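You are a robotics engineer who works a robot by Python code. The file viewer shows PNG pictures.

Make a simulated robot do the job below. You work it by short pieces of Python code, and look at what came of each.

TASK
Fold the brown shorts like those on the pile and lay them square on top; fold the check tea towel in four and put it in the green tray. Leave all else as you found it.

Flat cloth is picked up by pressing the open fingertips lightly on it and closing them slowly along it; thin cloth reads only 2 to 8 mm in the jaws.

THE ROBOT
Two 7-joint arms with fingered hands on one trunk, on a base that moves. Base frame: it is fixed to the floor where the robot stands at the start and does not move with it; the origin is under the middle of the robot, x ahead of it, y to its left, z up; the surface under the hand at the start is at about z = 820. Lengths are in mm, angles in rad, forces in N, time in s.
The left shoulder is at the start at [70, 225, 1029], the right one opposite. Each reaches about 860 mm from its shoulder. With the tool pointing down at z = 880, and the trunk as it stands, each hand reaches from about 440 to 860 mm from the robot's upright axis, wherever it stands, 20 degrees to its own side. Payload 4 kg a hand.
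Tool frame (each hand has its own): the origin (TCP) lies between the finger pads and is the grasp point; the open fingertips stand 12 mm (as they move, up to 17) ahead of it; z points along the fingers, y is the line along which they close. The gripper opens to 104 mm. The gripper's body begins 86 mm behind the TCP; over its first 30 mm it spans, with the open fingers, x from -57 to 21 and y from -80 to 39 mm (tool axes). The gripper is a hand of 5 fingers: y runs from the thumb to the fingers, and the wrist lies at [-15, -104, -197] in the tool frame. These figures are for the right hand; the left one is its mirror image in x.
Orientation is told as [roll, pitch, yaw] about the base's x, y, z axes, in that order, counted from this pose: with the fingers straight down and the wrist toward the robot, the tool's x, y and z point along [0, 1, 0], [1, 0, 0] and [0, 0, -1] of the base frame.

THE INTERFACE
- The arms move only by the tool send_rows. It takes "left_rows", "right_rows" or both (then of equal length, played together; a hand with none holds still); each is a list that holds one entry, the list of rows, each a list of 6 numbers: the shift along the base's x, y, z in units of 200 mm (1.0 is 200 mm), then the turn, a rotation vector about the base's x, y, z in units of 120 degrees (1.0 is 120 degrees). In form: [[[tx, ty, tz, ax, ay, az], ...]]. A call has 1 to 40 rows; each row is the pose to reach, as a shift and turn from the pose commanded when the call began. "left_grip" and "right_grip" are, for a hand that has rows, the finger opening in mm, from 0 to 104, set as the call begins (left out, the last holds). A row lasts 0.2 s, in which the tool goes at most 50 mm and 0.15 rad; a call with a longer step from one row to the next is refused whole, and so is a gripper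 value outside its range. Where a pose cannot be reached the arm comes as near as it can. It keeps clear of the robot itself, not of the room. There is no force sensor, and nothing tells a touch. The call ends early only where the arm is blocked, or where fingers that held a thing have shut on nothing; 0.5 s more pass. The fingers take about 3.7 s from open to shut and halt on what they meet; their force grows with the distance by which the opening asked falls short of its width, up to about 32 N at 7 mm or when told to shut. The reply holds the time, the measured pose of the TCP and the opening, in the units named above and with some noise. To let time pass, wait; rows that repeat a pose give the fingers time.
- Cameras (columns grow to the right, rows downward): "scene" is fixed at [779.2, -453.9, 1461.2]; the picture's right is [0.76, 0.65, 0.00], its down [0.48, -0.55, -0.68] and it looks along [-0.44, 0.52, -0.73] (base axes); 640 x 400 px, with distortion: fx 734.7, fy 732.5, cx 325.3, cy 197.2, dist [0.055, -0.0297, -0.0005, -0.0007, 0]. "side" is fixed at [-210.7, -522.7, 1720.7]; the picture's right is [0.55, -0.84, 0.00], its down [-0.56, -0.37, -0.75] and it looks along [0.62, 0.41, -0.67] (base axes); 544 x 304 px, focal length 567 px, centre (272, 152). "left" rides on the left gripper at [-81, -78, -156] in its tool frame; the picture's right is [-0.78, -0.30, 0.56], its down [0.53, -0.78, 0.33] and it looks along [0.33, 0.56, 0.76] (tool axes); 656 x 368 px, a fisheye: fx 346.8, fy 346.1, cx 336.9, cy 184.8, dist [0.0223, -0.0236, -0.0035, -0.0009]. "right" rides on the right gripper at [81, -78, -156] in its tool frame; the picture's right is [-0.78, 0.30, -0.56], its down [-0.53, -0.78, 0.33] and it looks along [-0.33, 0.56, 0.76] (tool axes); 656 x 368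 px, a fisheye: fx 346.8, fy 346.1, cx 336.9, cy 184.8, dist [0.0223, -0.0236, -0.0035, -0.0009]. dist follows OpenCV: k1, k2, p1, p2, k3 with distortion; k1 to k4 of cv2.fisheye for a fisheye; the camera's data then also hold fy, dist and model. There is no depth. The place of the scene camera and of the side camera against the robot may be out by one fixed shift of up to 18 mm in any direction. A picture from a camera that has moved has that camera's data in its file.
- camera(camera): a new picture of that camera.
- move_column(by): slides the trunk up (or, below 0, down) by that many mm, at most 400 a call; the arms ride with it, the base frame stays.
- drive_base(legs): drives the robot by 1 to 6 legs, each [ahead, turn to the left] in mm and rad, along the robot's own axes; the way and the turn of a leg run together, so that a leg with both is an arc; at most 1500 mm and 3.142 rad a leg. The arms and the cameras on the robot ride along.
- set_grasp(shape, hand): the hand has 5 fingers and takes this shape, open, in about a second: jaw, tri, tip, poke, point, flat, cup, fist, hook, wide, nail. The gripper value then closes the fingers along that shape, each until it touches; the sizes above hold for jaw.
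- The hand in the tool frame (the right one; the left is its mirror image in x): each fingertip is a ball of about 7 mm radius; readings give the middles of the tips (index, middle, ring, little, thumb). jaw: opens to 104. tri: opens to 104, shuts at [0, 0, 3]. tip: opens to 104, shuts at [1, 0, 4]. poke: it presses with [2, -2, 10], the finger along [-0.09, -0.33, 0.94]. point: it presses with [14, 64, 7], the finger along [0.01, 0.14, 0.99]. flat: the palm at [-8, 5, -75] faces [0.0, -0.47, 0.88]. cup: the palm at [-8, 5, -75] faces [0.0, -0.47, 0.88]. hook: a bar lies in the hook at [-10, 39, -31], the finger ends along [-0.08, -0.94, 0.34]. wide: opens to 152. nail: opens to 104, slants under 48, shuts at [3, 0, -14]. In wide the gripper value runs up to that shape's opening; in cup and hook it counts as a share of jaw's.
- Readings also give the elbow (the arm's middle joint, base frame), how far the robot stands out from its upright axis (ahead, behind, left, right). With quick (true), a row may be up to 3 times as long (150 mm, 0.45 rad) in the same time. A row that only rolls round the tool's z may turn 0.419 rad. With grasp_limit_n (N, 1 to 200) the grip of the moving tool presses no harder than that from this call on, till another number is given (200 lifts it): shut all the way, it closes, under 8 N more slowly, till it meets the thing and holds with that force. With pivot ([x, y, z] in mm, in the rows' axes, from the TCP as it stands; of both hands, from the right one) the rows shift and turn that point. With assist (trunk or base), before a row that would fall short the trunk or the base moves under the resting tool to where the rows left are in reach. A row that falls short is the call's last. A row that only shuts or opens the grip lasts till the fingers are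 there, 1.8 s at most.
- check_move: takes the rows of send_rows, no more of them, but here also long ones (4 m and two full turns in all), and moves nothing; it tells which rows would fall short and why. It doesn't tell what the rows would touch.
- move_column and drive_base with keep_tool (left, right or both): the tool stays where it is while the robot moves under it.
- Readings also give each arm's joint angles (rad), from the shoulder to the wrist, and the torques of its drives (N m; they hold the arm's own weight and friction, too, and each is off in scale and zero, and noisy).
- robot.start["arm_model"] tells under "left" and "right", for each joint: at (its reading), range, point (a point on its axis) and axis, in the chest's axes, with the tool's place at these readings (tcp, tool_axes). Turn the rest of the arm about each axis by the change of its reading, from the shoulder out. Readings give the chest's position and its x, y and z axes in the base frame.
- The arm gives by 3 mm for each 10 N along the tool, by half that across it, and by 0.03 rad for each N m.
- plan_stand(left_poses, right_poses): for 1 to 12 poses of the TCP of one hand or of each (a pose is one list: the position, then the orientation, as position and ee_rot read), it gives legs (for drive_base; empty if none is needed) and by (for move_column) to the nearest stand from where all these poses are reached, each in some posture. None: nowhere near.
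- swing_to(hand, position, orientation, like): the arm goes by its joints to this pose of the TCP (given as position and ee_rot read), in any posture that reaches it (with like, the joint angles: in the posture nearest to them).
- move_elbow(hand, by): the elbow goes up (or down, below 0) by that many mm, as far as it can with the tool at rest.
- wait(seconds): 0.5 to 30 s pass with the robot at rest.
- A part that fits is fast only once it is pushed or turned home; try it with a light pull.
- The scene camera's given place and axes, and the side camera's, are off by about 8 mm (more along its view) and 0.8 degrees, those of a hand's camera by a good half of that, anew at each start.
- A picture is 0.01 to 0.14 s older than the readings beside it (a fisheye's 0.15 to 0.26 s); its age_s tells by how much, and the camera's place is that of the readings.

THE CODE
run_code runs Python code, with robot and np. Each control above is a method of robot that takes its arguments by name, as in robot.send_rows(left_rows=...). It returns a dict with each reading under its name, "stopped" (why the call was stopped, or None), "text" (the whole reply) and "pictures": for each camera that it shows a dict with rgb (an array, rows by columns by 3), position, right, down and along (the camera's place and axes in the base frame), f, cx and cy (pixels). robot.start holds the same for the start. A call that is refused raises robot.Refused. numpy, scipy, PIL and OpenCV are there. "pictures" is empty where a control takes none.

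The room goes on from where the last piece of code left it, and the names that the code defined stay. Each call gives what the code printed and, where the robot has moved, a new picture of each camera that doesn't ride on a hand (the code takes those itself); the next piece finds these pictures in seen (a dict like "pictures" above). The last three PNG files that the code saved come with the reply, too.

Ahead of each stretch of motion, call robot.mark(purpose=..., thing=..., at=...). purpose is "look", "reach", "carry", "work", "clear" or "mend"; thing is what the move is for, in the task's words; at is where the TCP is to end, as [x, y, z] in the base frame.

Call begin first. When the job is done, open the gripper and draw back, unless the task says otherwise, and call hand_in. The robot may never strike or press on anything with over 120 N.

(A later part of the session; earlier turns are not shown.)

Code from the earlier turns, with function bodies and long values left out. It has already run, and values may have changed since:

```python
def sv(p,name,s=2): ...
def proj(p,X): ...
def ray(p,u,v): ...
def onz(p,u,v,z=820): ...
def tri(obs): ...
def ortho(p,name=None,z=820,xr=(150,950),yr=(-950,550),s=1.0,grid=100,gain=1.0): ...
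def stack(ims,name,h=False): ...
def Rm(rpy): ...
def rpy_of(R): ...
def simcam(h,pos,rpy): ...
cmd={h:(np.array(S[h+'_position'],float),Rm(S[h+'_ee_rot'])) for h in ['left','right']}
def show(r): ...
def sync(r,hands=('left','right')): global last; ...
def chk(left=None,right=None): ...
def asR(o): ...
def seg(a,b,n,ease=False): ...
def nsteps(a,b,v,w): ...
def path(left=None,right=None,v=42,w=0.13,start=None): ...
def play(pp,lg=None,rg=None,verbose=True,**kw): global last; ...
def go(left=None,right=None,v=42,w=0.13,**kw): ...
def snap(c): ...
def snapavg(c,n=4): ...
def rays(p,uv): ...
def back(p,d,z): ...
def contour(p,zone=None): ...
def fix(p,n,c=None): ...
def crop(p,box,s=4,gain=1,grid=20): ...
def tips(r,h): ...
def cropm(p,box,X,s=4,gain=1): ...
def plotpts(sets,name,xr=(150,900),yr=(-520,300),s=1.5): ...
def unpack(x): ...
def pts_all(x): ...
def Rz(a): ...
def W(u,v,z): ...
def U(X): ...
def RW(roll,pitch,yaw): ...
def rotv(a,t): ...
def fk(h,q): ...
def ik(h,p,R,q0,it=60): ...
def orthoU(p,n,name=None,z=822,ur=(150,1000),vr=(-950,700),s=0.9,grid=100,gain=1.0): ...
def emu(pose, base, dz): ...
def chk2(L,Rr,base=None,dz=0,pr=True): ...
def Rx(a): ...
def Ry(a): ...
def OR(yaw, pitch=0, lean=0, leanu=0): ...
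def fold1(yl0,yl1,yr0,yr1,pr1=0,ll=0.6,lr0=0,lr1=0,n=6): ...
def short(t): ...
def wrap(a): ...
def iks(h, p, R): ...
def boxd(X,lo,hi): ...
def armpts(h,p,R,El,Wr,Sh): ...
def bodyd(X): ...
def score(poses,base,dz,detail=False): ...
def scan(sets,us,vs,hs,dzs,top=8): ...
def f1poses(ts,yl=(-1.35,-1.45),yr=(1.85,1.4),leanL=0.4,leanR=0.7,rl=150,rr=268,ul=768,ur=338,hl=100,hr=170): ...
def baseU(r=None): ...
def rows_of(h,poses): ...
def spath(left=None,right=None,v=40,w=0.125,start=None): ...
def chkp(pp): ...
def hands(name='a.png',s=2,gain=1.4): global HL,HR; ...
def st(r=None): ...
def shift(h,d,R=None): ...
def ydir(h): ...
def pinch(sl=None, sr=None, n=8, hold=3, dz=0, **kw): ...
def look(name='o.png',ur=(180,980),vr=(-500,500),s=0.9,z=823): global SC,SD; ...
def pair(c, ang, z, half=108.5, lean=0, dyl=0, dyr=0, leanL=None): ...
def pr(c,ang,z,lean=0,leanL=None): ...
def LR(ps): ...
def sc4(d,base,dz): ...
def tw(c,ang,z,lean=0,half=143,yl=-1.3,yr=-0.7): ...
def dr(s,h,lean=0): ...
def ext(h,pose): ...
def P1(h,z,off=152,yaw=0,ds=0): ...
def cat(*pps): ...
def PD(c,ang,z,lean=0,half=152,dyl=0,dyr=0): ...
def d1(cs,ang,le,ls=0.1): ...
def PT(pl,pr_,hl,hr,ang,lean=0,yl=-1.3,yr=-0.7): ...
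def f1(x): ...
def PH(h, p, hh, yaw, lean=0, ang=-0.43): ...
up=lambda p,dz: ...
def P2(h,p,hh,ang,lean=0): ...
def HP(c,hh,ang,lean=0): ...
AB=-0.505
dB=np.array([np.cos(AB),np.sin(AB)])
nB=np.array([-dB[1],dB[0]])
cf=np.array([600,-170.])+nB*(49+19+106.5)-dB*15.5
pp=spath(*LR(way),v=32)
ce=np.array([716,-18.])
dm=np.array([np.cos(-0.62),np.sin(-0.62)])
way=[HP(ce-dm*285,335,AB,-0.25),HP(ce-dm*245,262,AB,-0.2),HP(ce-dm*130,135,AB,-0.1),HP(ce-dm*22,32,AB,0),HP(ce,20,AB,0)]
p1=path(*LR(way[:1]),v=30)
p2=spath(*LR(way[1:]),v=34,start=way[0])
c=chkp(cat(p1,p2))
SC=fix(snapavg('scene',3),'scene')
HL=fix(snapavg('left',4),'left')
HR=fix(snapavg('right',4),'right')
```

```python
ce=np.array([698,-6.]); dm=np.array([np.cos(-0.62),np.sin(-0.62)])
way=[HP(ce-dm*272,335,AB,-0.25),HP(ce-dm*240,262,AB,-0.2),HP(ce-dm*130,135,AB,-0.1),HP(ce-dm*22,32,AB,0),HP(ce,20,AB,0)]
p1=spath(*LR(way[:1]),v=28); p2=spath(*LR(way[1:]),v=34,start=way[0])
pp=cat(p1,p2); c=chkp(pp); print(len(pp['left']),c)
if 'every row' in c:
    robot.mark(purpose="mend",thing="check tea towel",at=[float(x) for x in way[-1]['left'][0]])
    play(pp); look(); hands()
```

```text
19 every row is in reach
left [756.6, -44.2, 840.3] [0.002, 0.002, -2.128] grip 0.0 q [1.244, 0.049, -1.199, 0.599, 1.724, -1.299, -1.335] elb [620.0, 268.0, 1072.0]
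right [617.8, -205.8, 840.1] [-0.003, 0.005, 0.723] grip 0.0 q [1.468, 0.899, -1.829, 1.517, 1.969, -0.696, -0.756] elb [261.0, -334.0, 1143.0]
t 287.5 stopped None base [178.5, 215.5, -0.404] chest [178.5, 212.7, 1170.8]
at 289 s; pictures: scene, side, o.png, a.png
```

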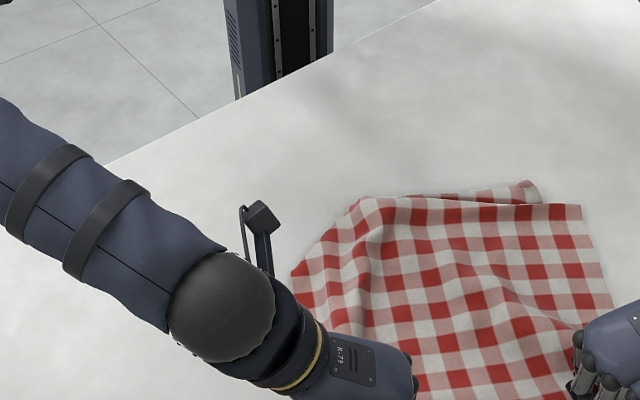

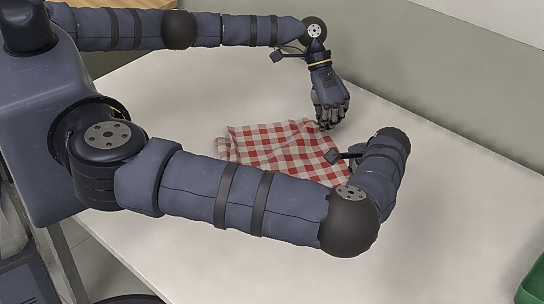

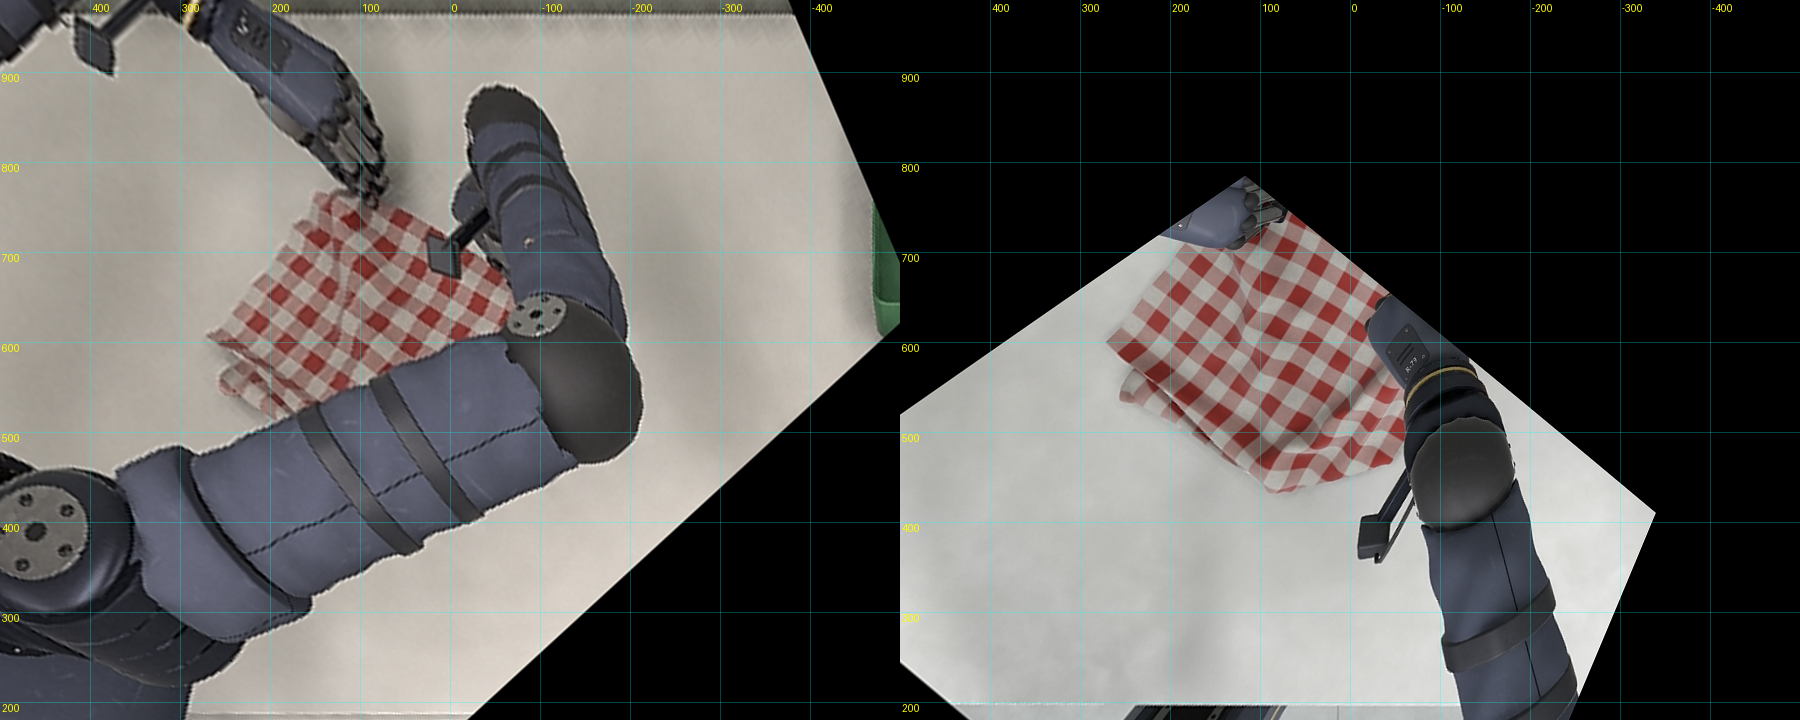

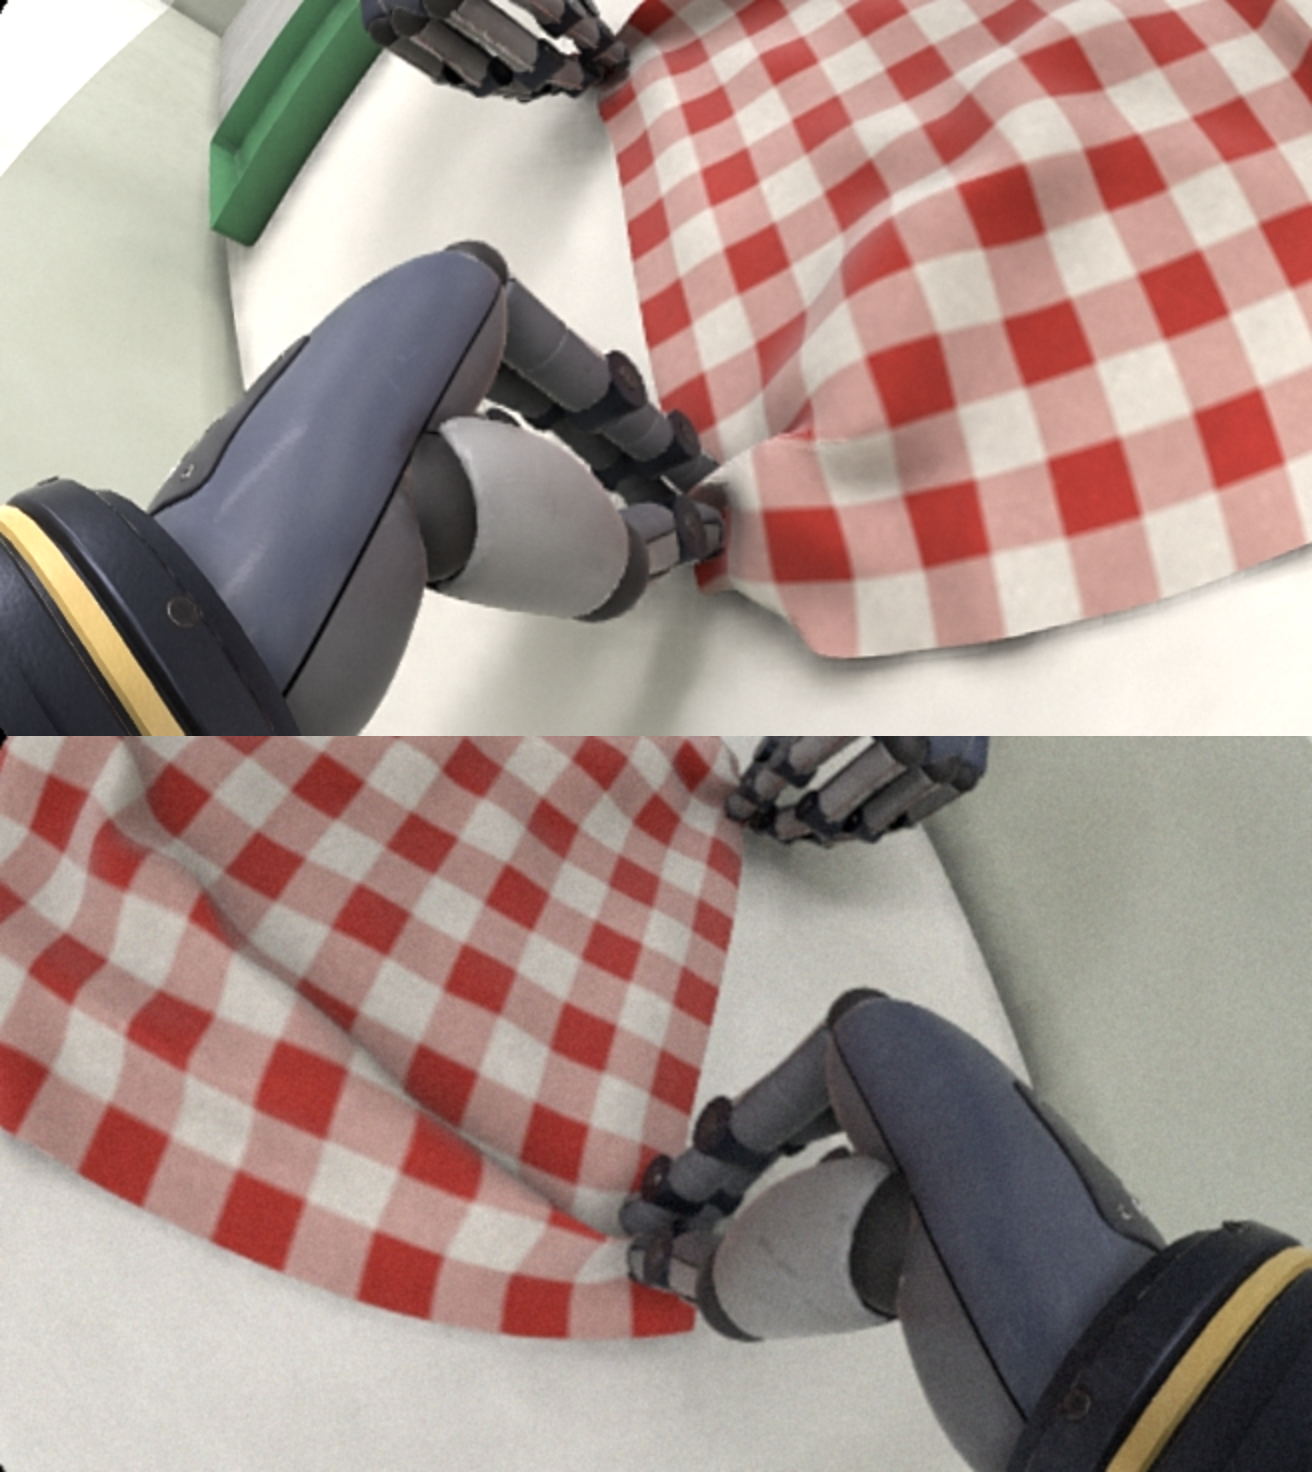

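```python
l0=cmd['left']
robot.mark(purpose="mend",thing="check tea towel",at=[float(x) for x in l0[0]+np.array([0,0,45])])
play({'left':[l0]*6},lg=44,verbose=False)
go(left=[(l0[0]+np.array([0,0,45.]),l0[1])],v=15,verbose=False); st()
hands()
crop(HL,(320,100,600,360),s=4,gain=1.0,grid=20).save('c2.png')
```

```text
left U [753.3  85.8 885.8] grip 44.4 tipsU [[736.9, 61.2, 881.1], [752.5, 54.4, 880.8], [765.7, 113.8, 883.0]] tq [22.46, -0.28, 3.72, 2.07, 0.69, 0.57, 0.15]
right U [643.6 -97.6 840. ] grip 0.0 tipsU [[639.8, -90.7, 835.7], [652.3, -100.1, 834.9], [639.6, -103.5, 837.4]] tq [11.14, 0.84, 6.3, 0.72, 0.2, 0.4, 0.1]
at 293 s; pictures: scene, side, a.png, c2.png
```

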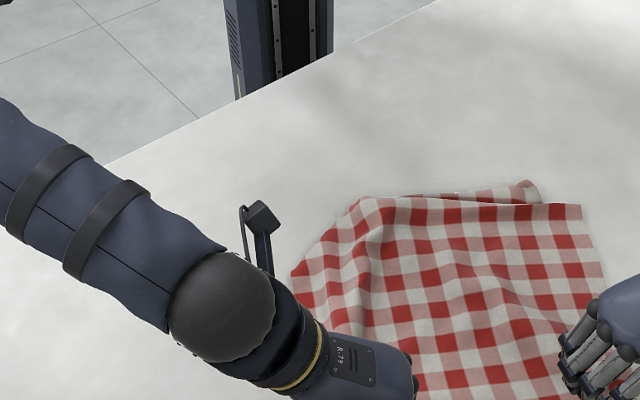

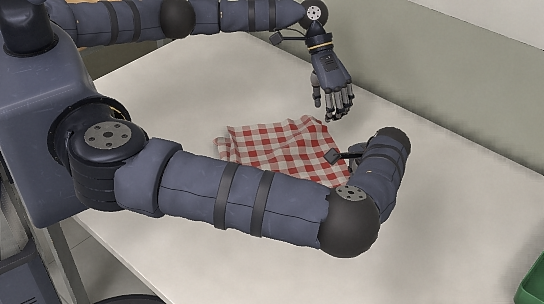

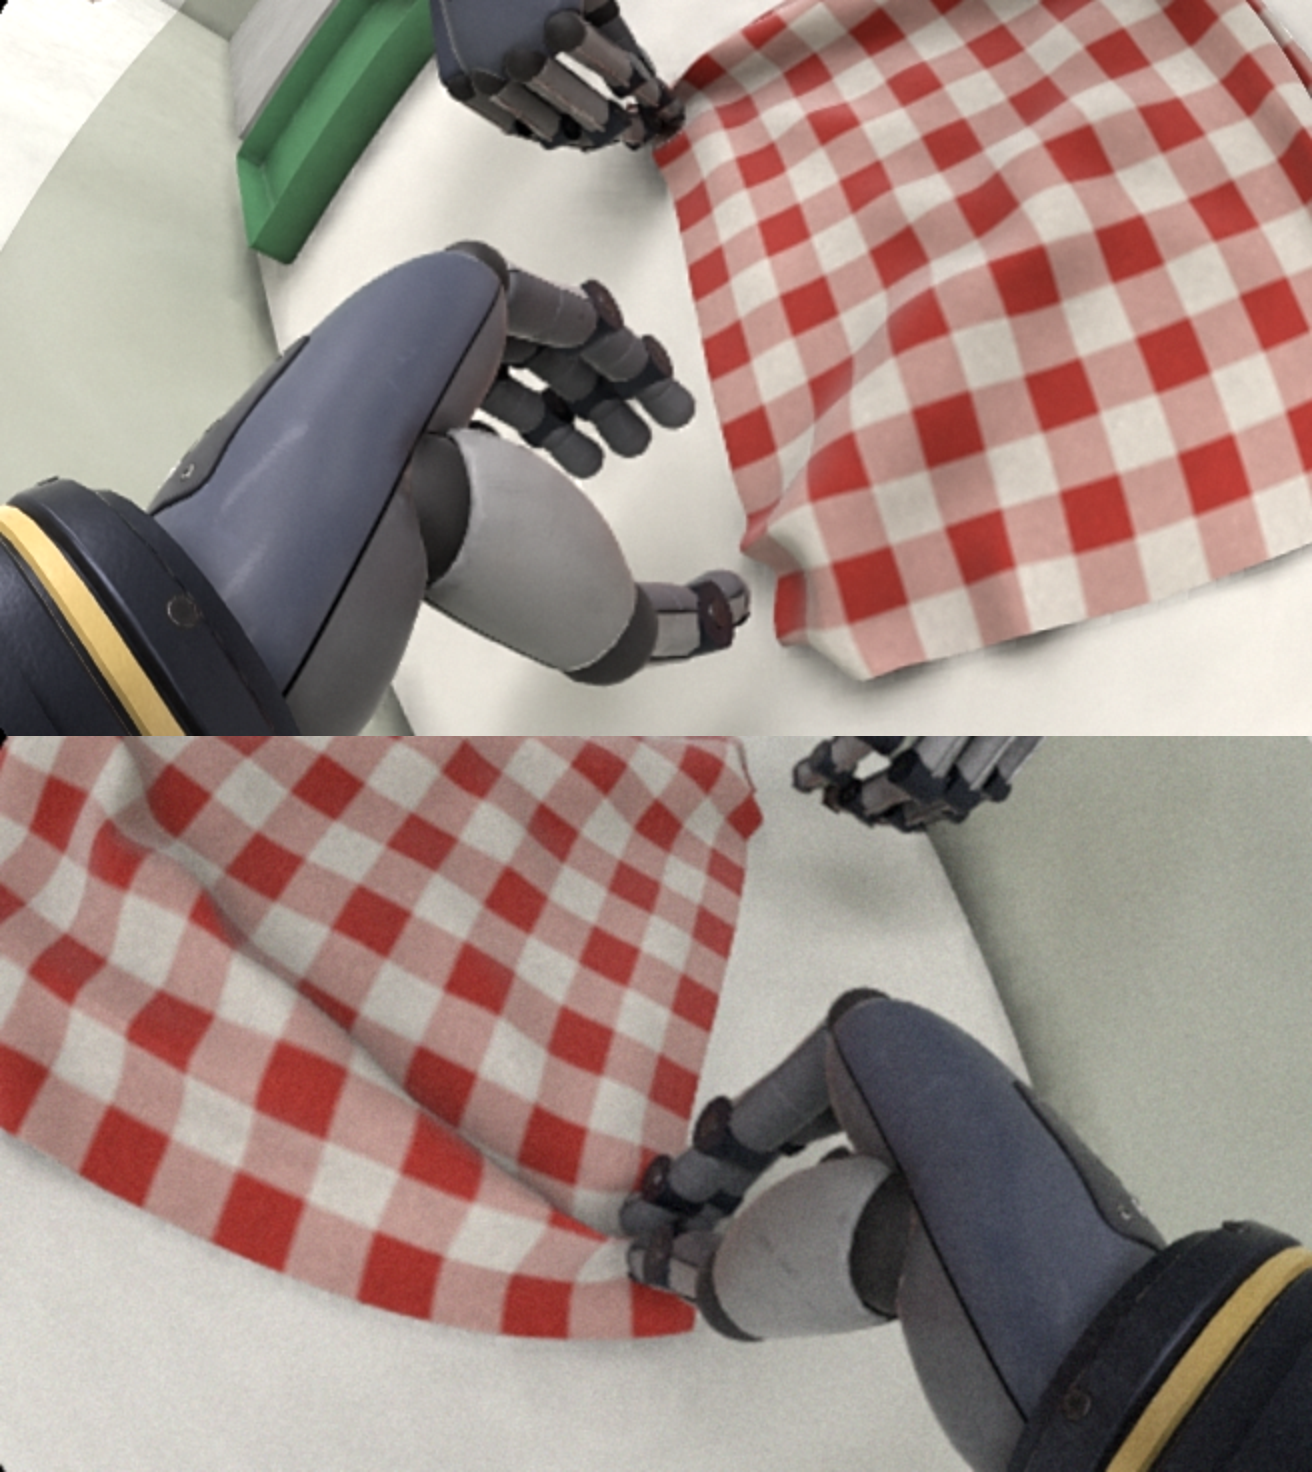

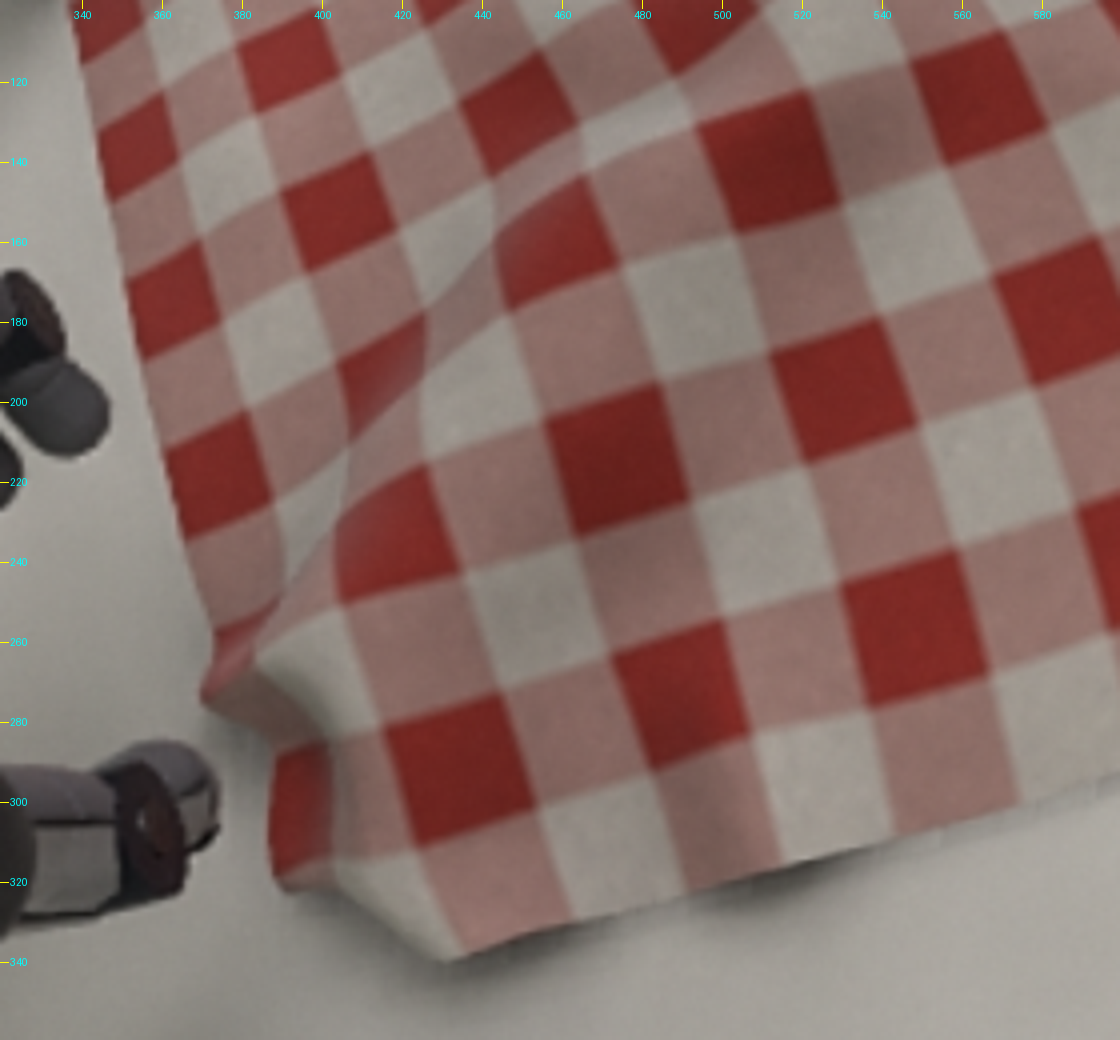

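```python
rt=P2('right',np.array([633,-184.]),22,AB); lt=P2('left',np.array([728,35.]),70,AB)
pp=path([lt],[rt],v=14); c=chkp(pp); print(c)
if 'every row' in c:
    robot.mark(purpose="mend",thing="check tea towel",at=[float(x) for x in rt[0]])
    play(pp,verbose=False); st(); look(); hands()
    orthoU(HL,'left',z=826,ur=(520,830),vr=(-150,260),s=2.6,grid=20,gain=0.95).save('c2.png')
```

```text
every row is in reach
left U [728.   35.1 890.3] grip 44.4 tipsU [[711.7, 10.6, 885.6], [727.2, 3.8, 885.3], [740.4, 63.1, 887.5]] tq [22.17, -0.6, 4.04, 2.61, 0.66, 0.65, 0.14]
right U [ 633.4 -184.8  842.1] grip 0.0 tipsU [[629.6, -177.9, 837.8], [642.1, -187.3, 837.0], [629.4, -190.7, 839.5]] tq [10.42, 0.69, 5.6, 0.58, 0.28, 0.3, 0.15]
at 300 s; pictures: scene, side, o.png, a.png, c2.png
```

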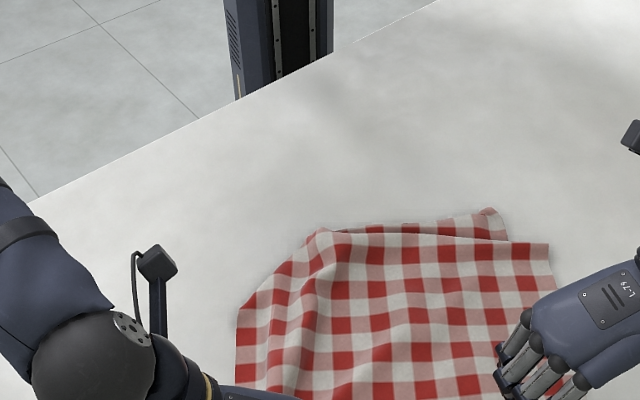

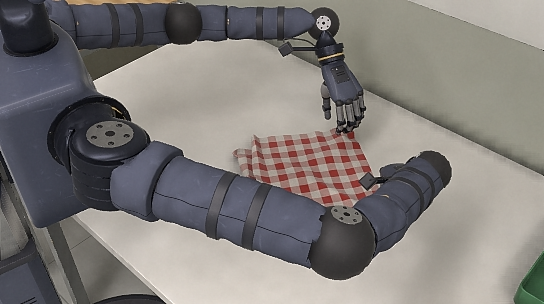

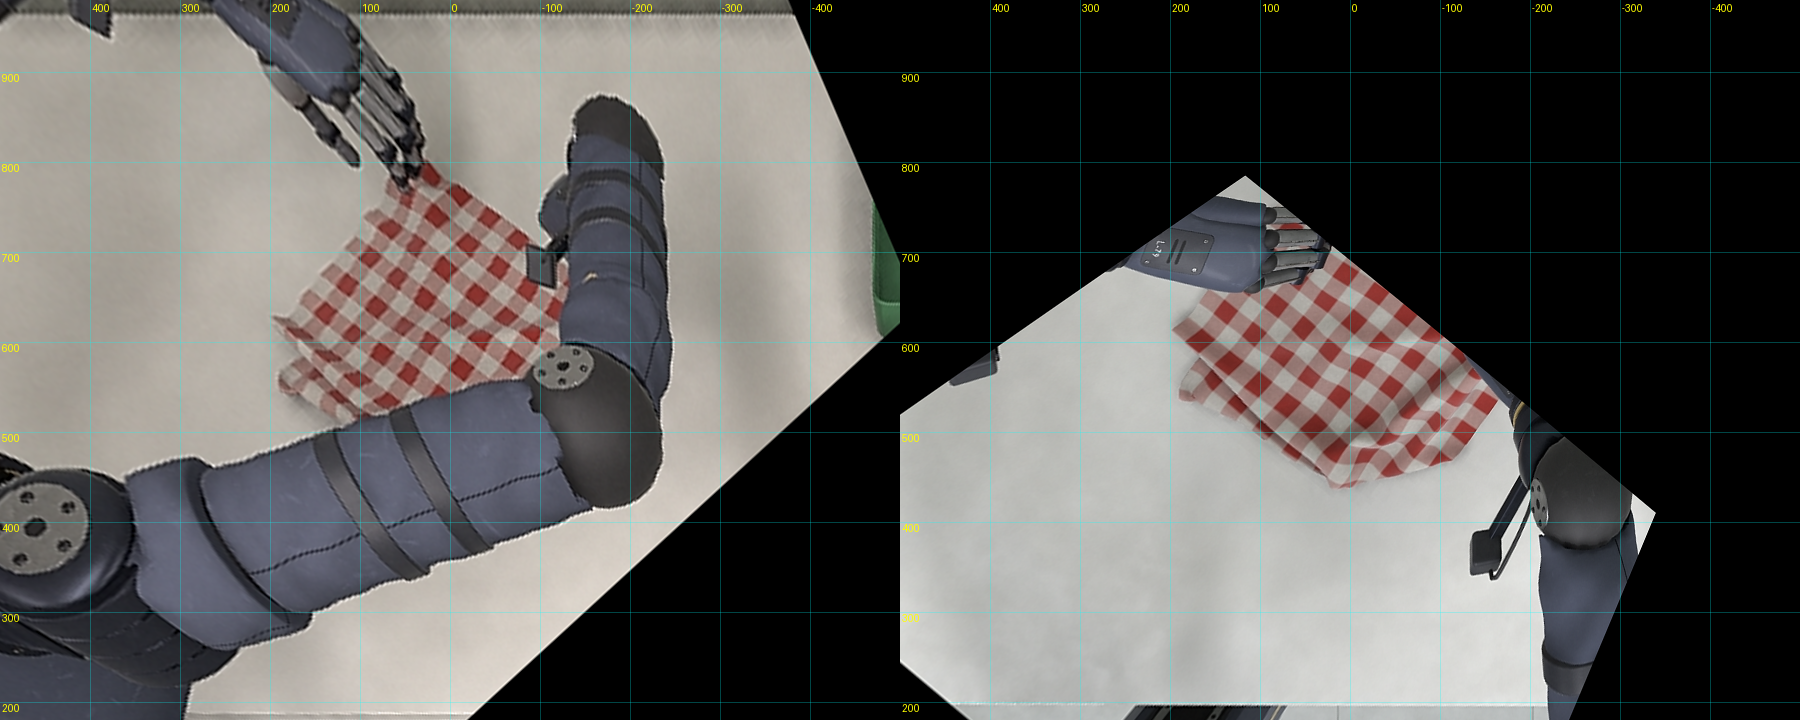

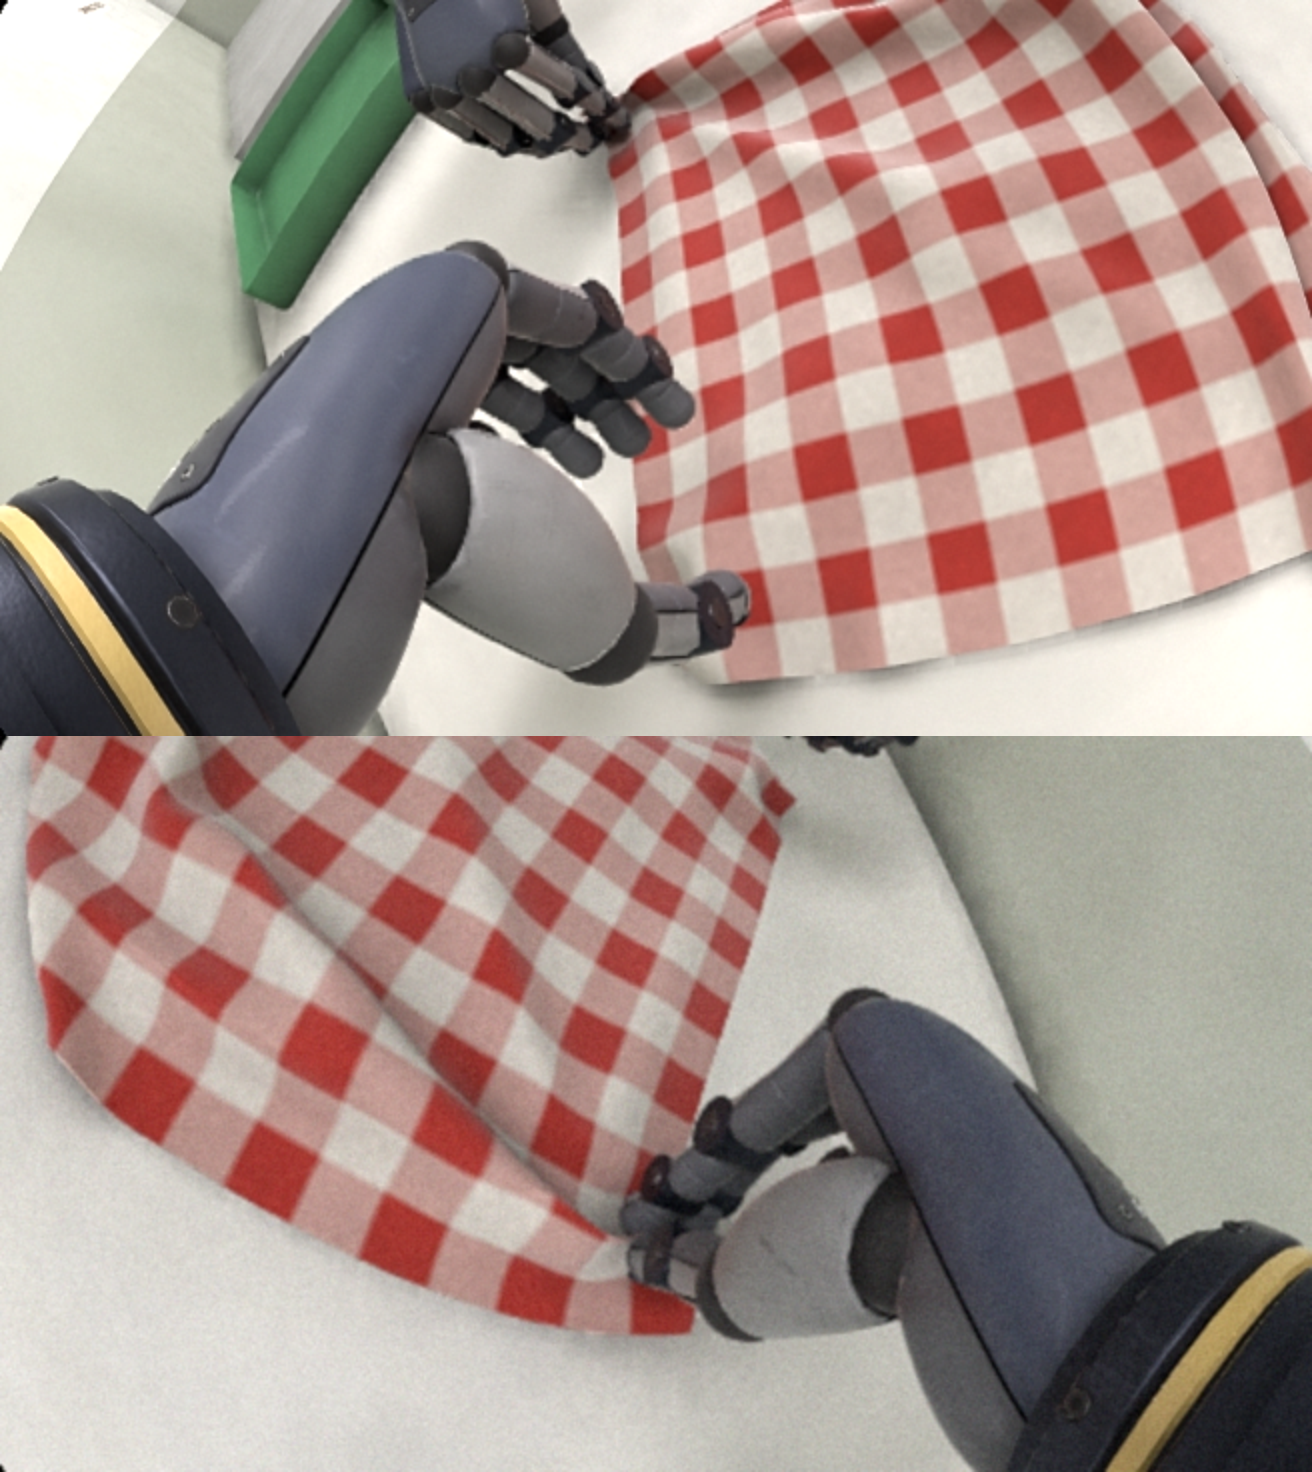

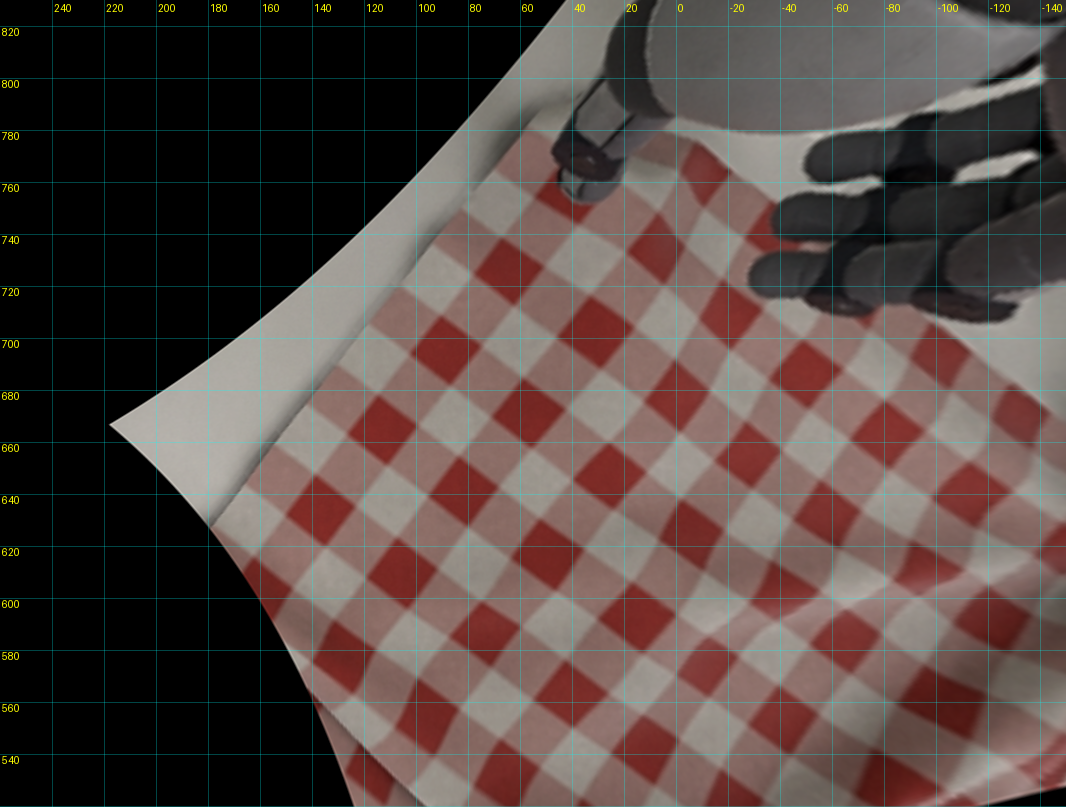

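```python
SC=fix(snapavg('scene',5),'scene'); SD=fix(snapavg('side',6),'side'); HL=fix(snapavg('left',4),'left')
crop(SC,(290,190,570,290),s=6,gain=1.2,grid=20).save('c1.png')
crop(SD,(220,110,380,210),s=9,gain=1.1,grid=10).save('c2.png')
crop(HL,(300,240,656,368),s=5,gain=1.0,grid=20).save('c3.png')
```

```text
at 306 s; pictures: c1.png, c2.png, c3.png
```

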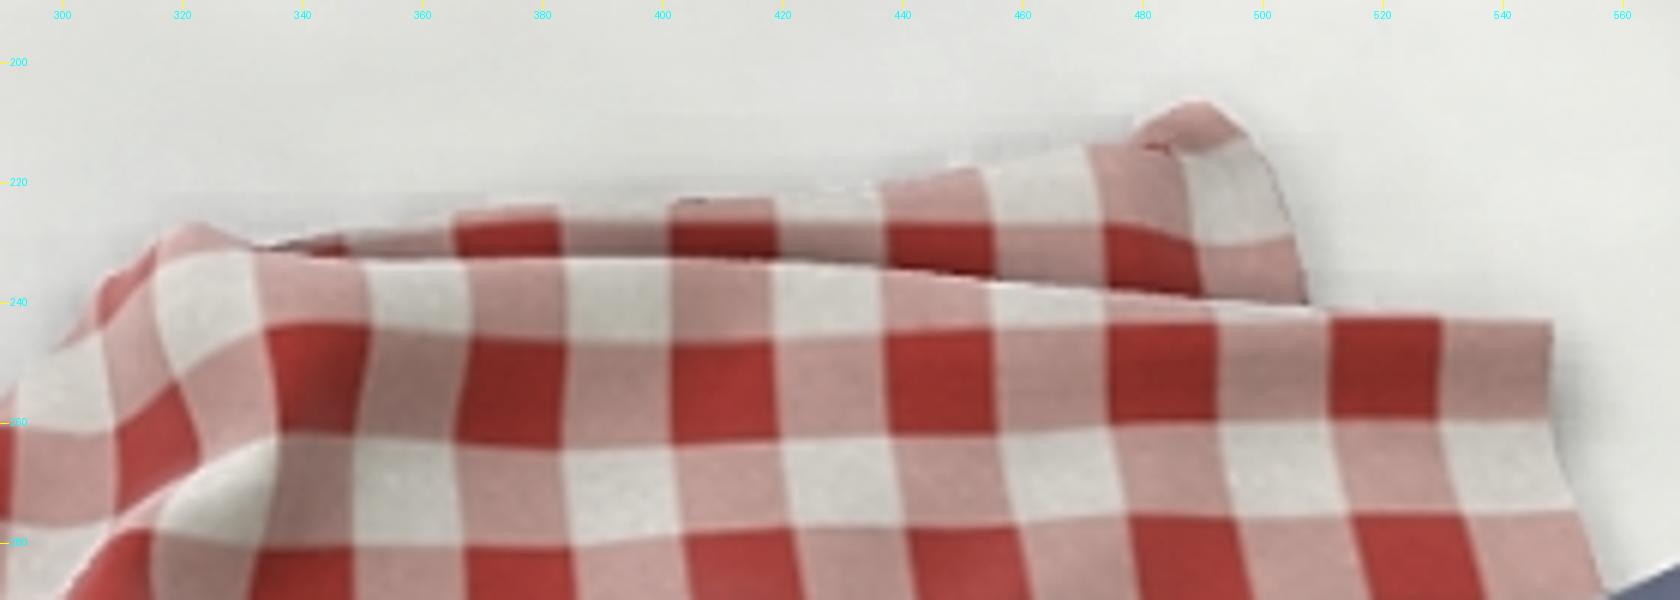

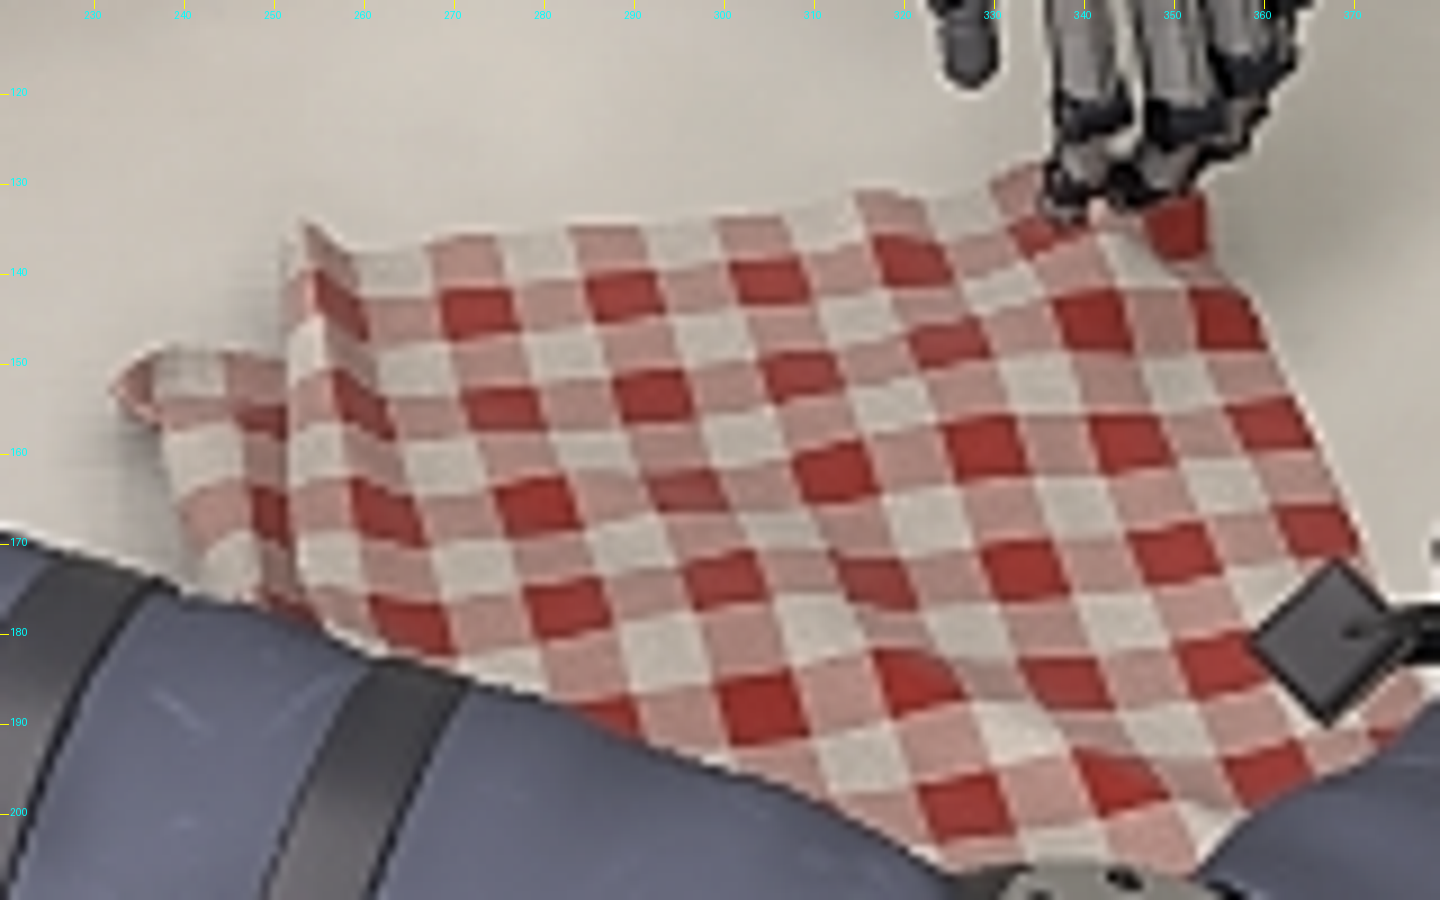

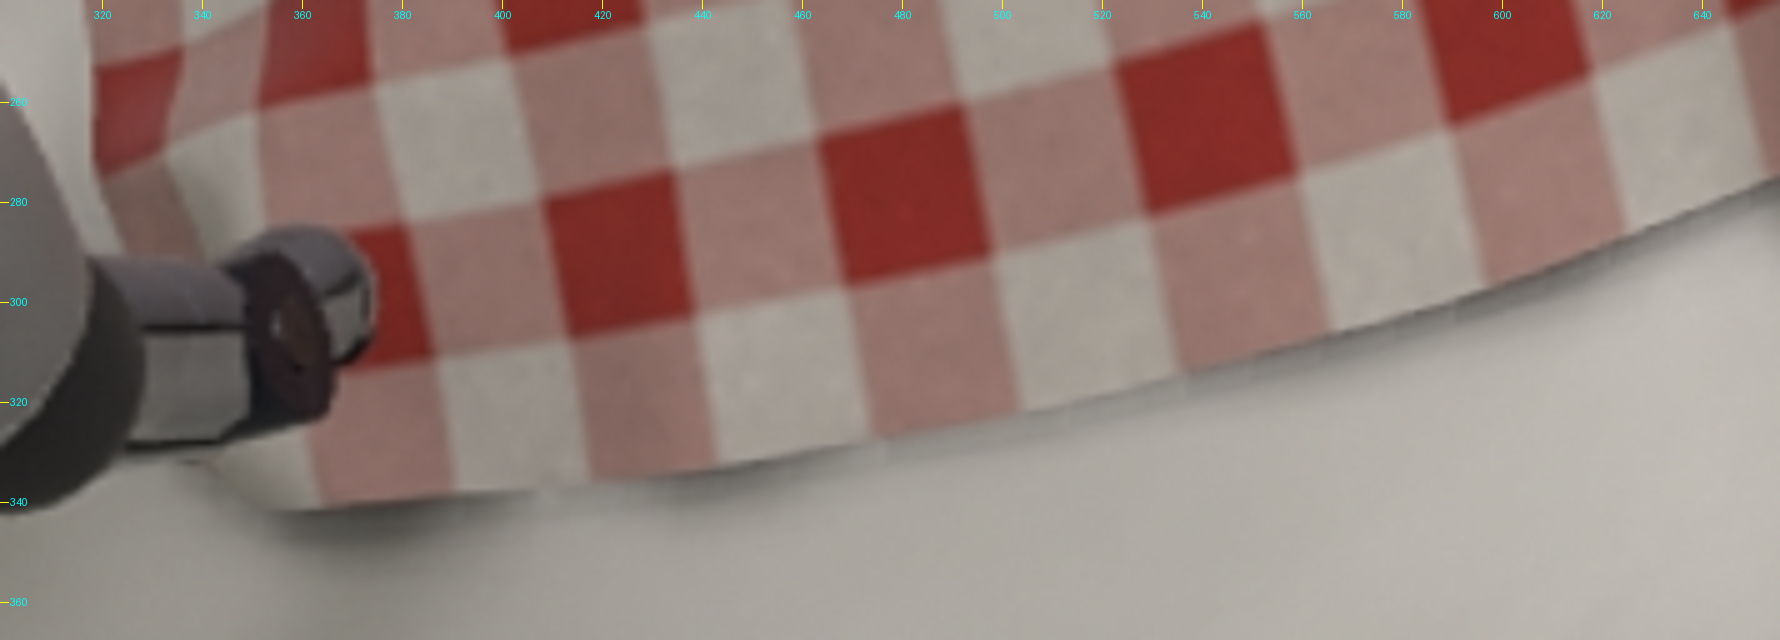

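```python
AT=-0.646; dT=np.array([np.cos(AT),np.sin(AT)]); nT=np.array([-dT[1],dT[0]])
e6=np.array([749.6,-43.7])
pl0=e6+nT*35-dT*6; print(pl0)
now={'left':PH('left',pl0,10,-1.6,0,AT),'right':cmd['right']}
def HQ(c,hh,ang,lean=0,half=100):
    d_=np.array([np.cos(ang),np.sin(ang)]); n_=np.array([-d_[1],d_[0]]); c=np.array(c,float)
    return {'left':PH('left',c+n_*half,hh,-1.55,lean,ang),'right':PH('right',c-n_*half,hh,1.4,lean,ang)}
for b in[(139.3,242.8,-0.233),(139.3,242.8,-0.45),(139.3,242.8,-0.55),(156,232,-0.55)]:
  ang=b[2]; d_=np.array([np.cos(ang),np.sin(ang)]); B=np.array(b[:2])
  for dz in(142,200):
    sets=[now,HQ(B+d_*650,510,ang,0.2),HQ(B+d_*570,460,ang,0.1),HQ(B+d_*345,243,ang,-0.3),HQ(B+d_*590,20,ang,0)]
    print(b,dz,[f1(sc4(s,b,dz))[:3] for s in sets])
```

```text
[765.8789143  -12.14058066]
(139.3, 242.8, -0.233) 142 [[-300], [-300], [86, 86, 91], [73, 84, 73], [101, 101, 104]]
(139.3, 242.8, -0.233) 200 [[-300], [54, 54, 76], [97, 97, 100], [67, 78, 67], [96, 96, 99]]
(139.3, 242.8, -0.45) 142 [[-300], [-300], [86, 86, 91], [73, 84, 73], [101, 101, 104]]
(139.3, 242.8, -0.45) 200 [[-300], [54, 54, 76], [97, 97, 100], [67, 78, 67], [96, 96, 99]]
(139.3, 242.8, -0.55) 142 [[-300], [-300], [86, 86, 91], [73, 84, 73], [101, 101, 104]]
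(139.3, 242.8, -0.55) 200 [[-300], [54, 54, 76], [97, 97, 100], [67, 78, 67], [96, 96, 99]]
(156, 232, -0.55) 142 [[72, 72, 97], [-300], [86, 86, 91], [73, 84, 73], [101, 101, 104]]
(156, 232, -0.55) 200 [[13, 13, 91], [54, 54, 76], [97, 97, 100], [67, 78, 67], [96, 96, 99]]
at 306 s; pictures: none, as the robot has not moved
```

```python
tgt=PH('left',pl0,34,-1.6,0,AT)
robot.mark(purpose="mend",thing="check tea towel",at=[float(x) for x in tgt[0]])
r=robot.drive_base(legs=[[31,-0.317]],keep_tool='both'); print(r['stopped']); sync(r); st(); print(baseU())
pp=path(left=[tgt],v=20); c=chkp(pp); print(c)
if 'every row' in c:
    play(pp,lg=28,verbose=False); st()
    HL=fix(snapavg('left',4),'left'); 
    crop(HL,(300,120,560,368),s=4,gain=1.0,grid=20).save('c1.png')
    orthoU(HL,'left',z=826,ur=(680,830),vr=(-90,110),s=5,grid=10,gain=1.0).save('c2.png')
```

```text
None
left U [730.   37.6 890.1] grip 44.4 tipsU [[713.6, 13.0, 885.3], [729.2, 6.2, 885.1], [742.3, 65.6, 887.4]] tq [19.43, 1.99, 6.2, 1.96, 0.49, 0.82, 0.09]
right U [ 635.8 -182.4  842. ] grip 0.0 tipsU [[631.9, -175.6, 837.7], [643.7, -183.6, 838.4], [631.9, -188.4, 839.4]] tq [12.99, 0.36, 6.16, 0.67, 0.36, 0.34, 0.0]
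(np.float64(170.5), np.float64(228.8), np.float64(-0.543))
every row is in reach
left U [765.9 -12.4 855.5] grip 26.4 tipsU [[749.9, -22.3, 852.9], [761.9, -35.2, 851.7], [776.2, 0.8, 853.4]] tq [21.93, 1.25, 4.29, 2.32, 0.63, 0.6, 0.1]
right U [ 635.7 -183.1  842. ] grip 0.0 tipsU [[631.8, -176.2, 837.7], [643.6, -184.3, 838.4], [631.8, -189.0, 839.4]] tq [12.85, -0.43, 6.48, 0.32, 0.46, 0.21, -0.05]
at 312 s; pictures: scene, side, c1.png, c2.png
```

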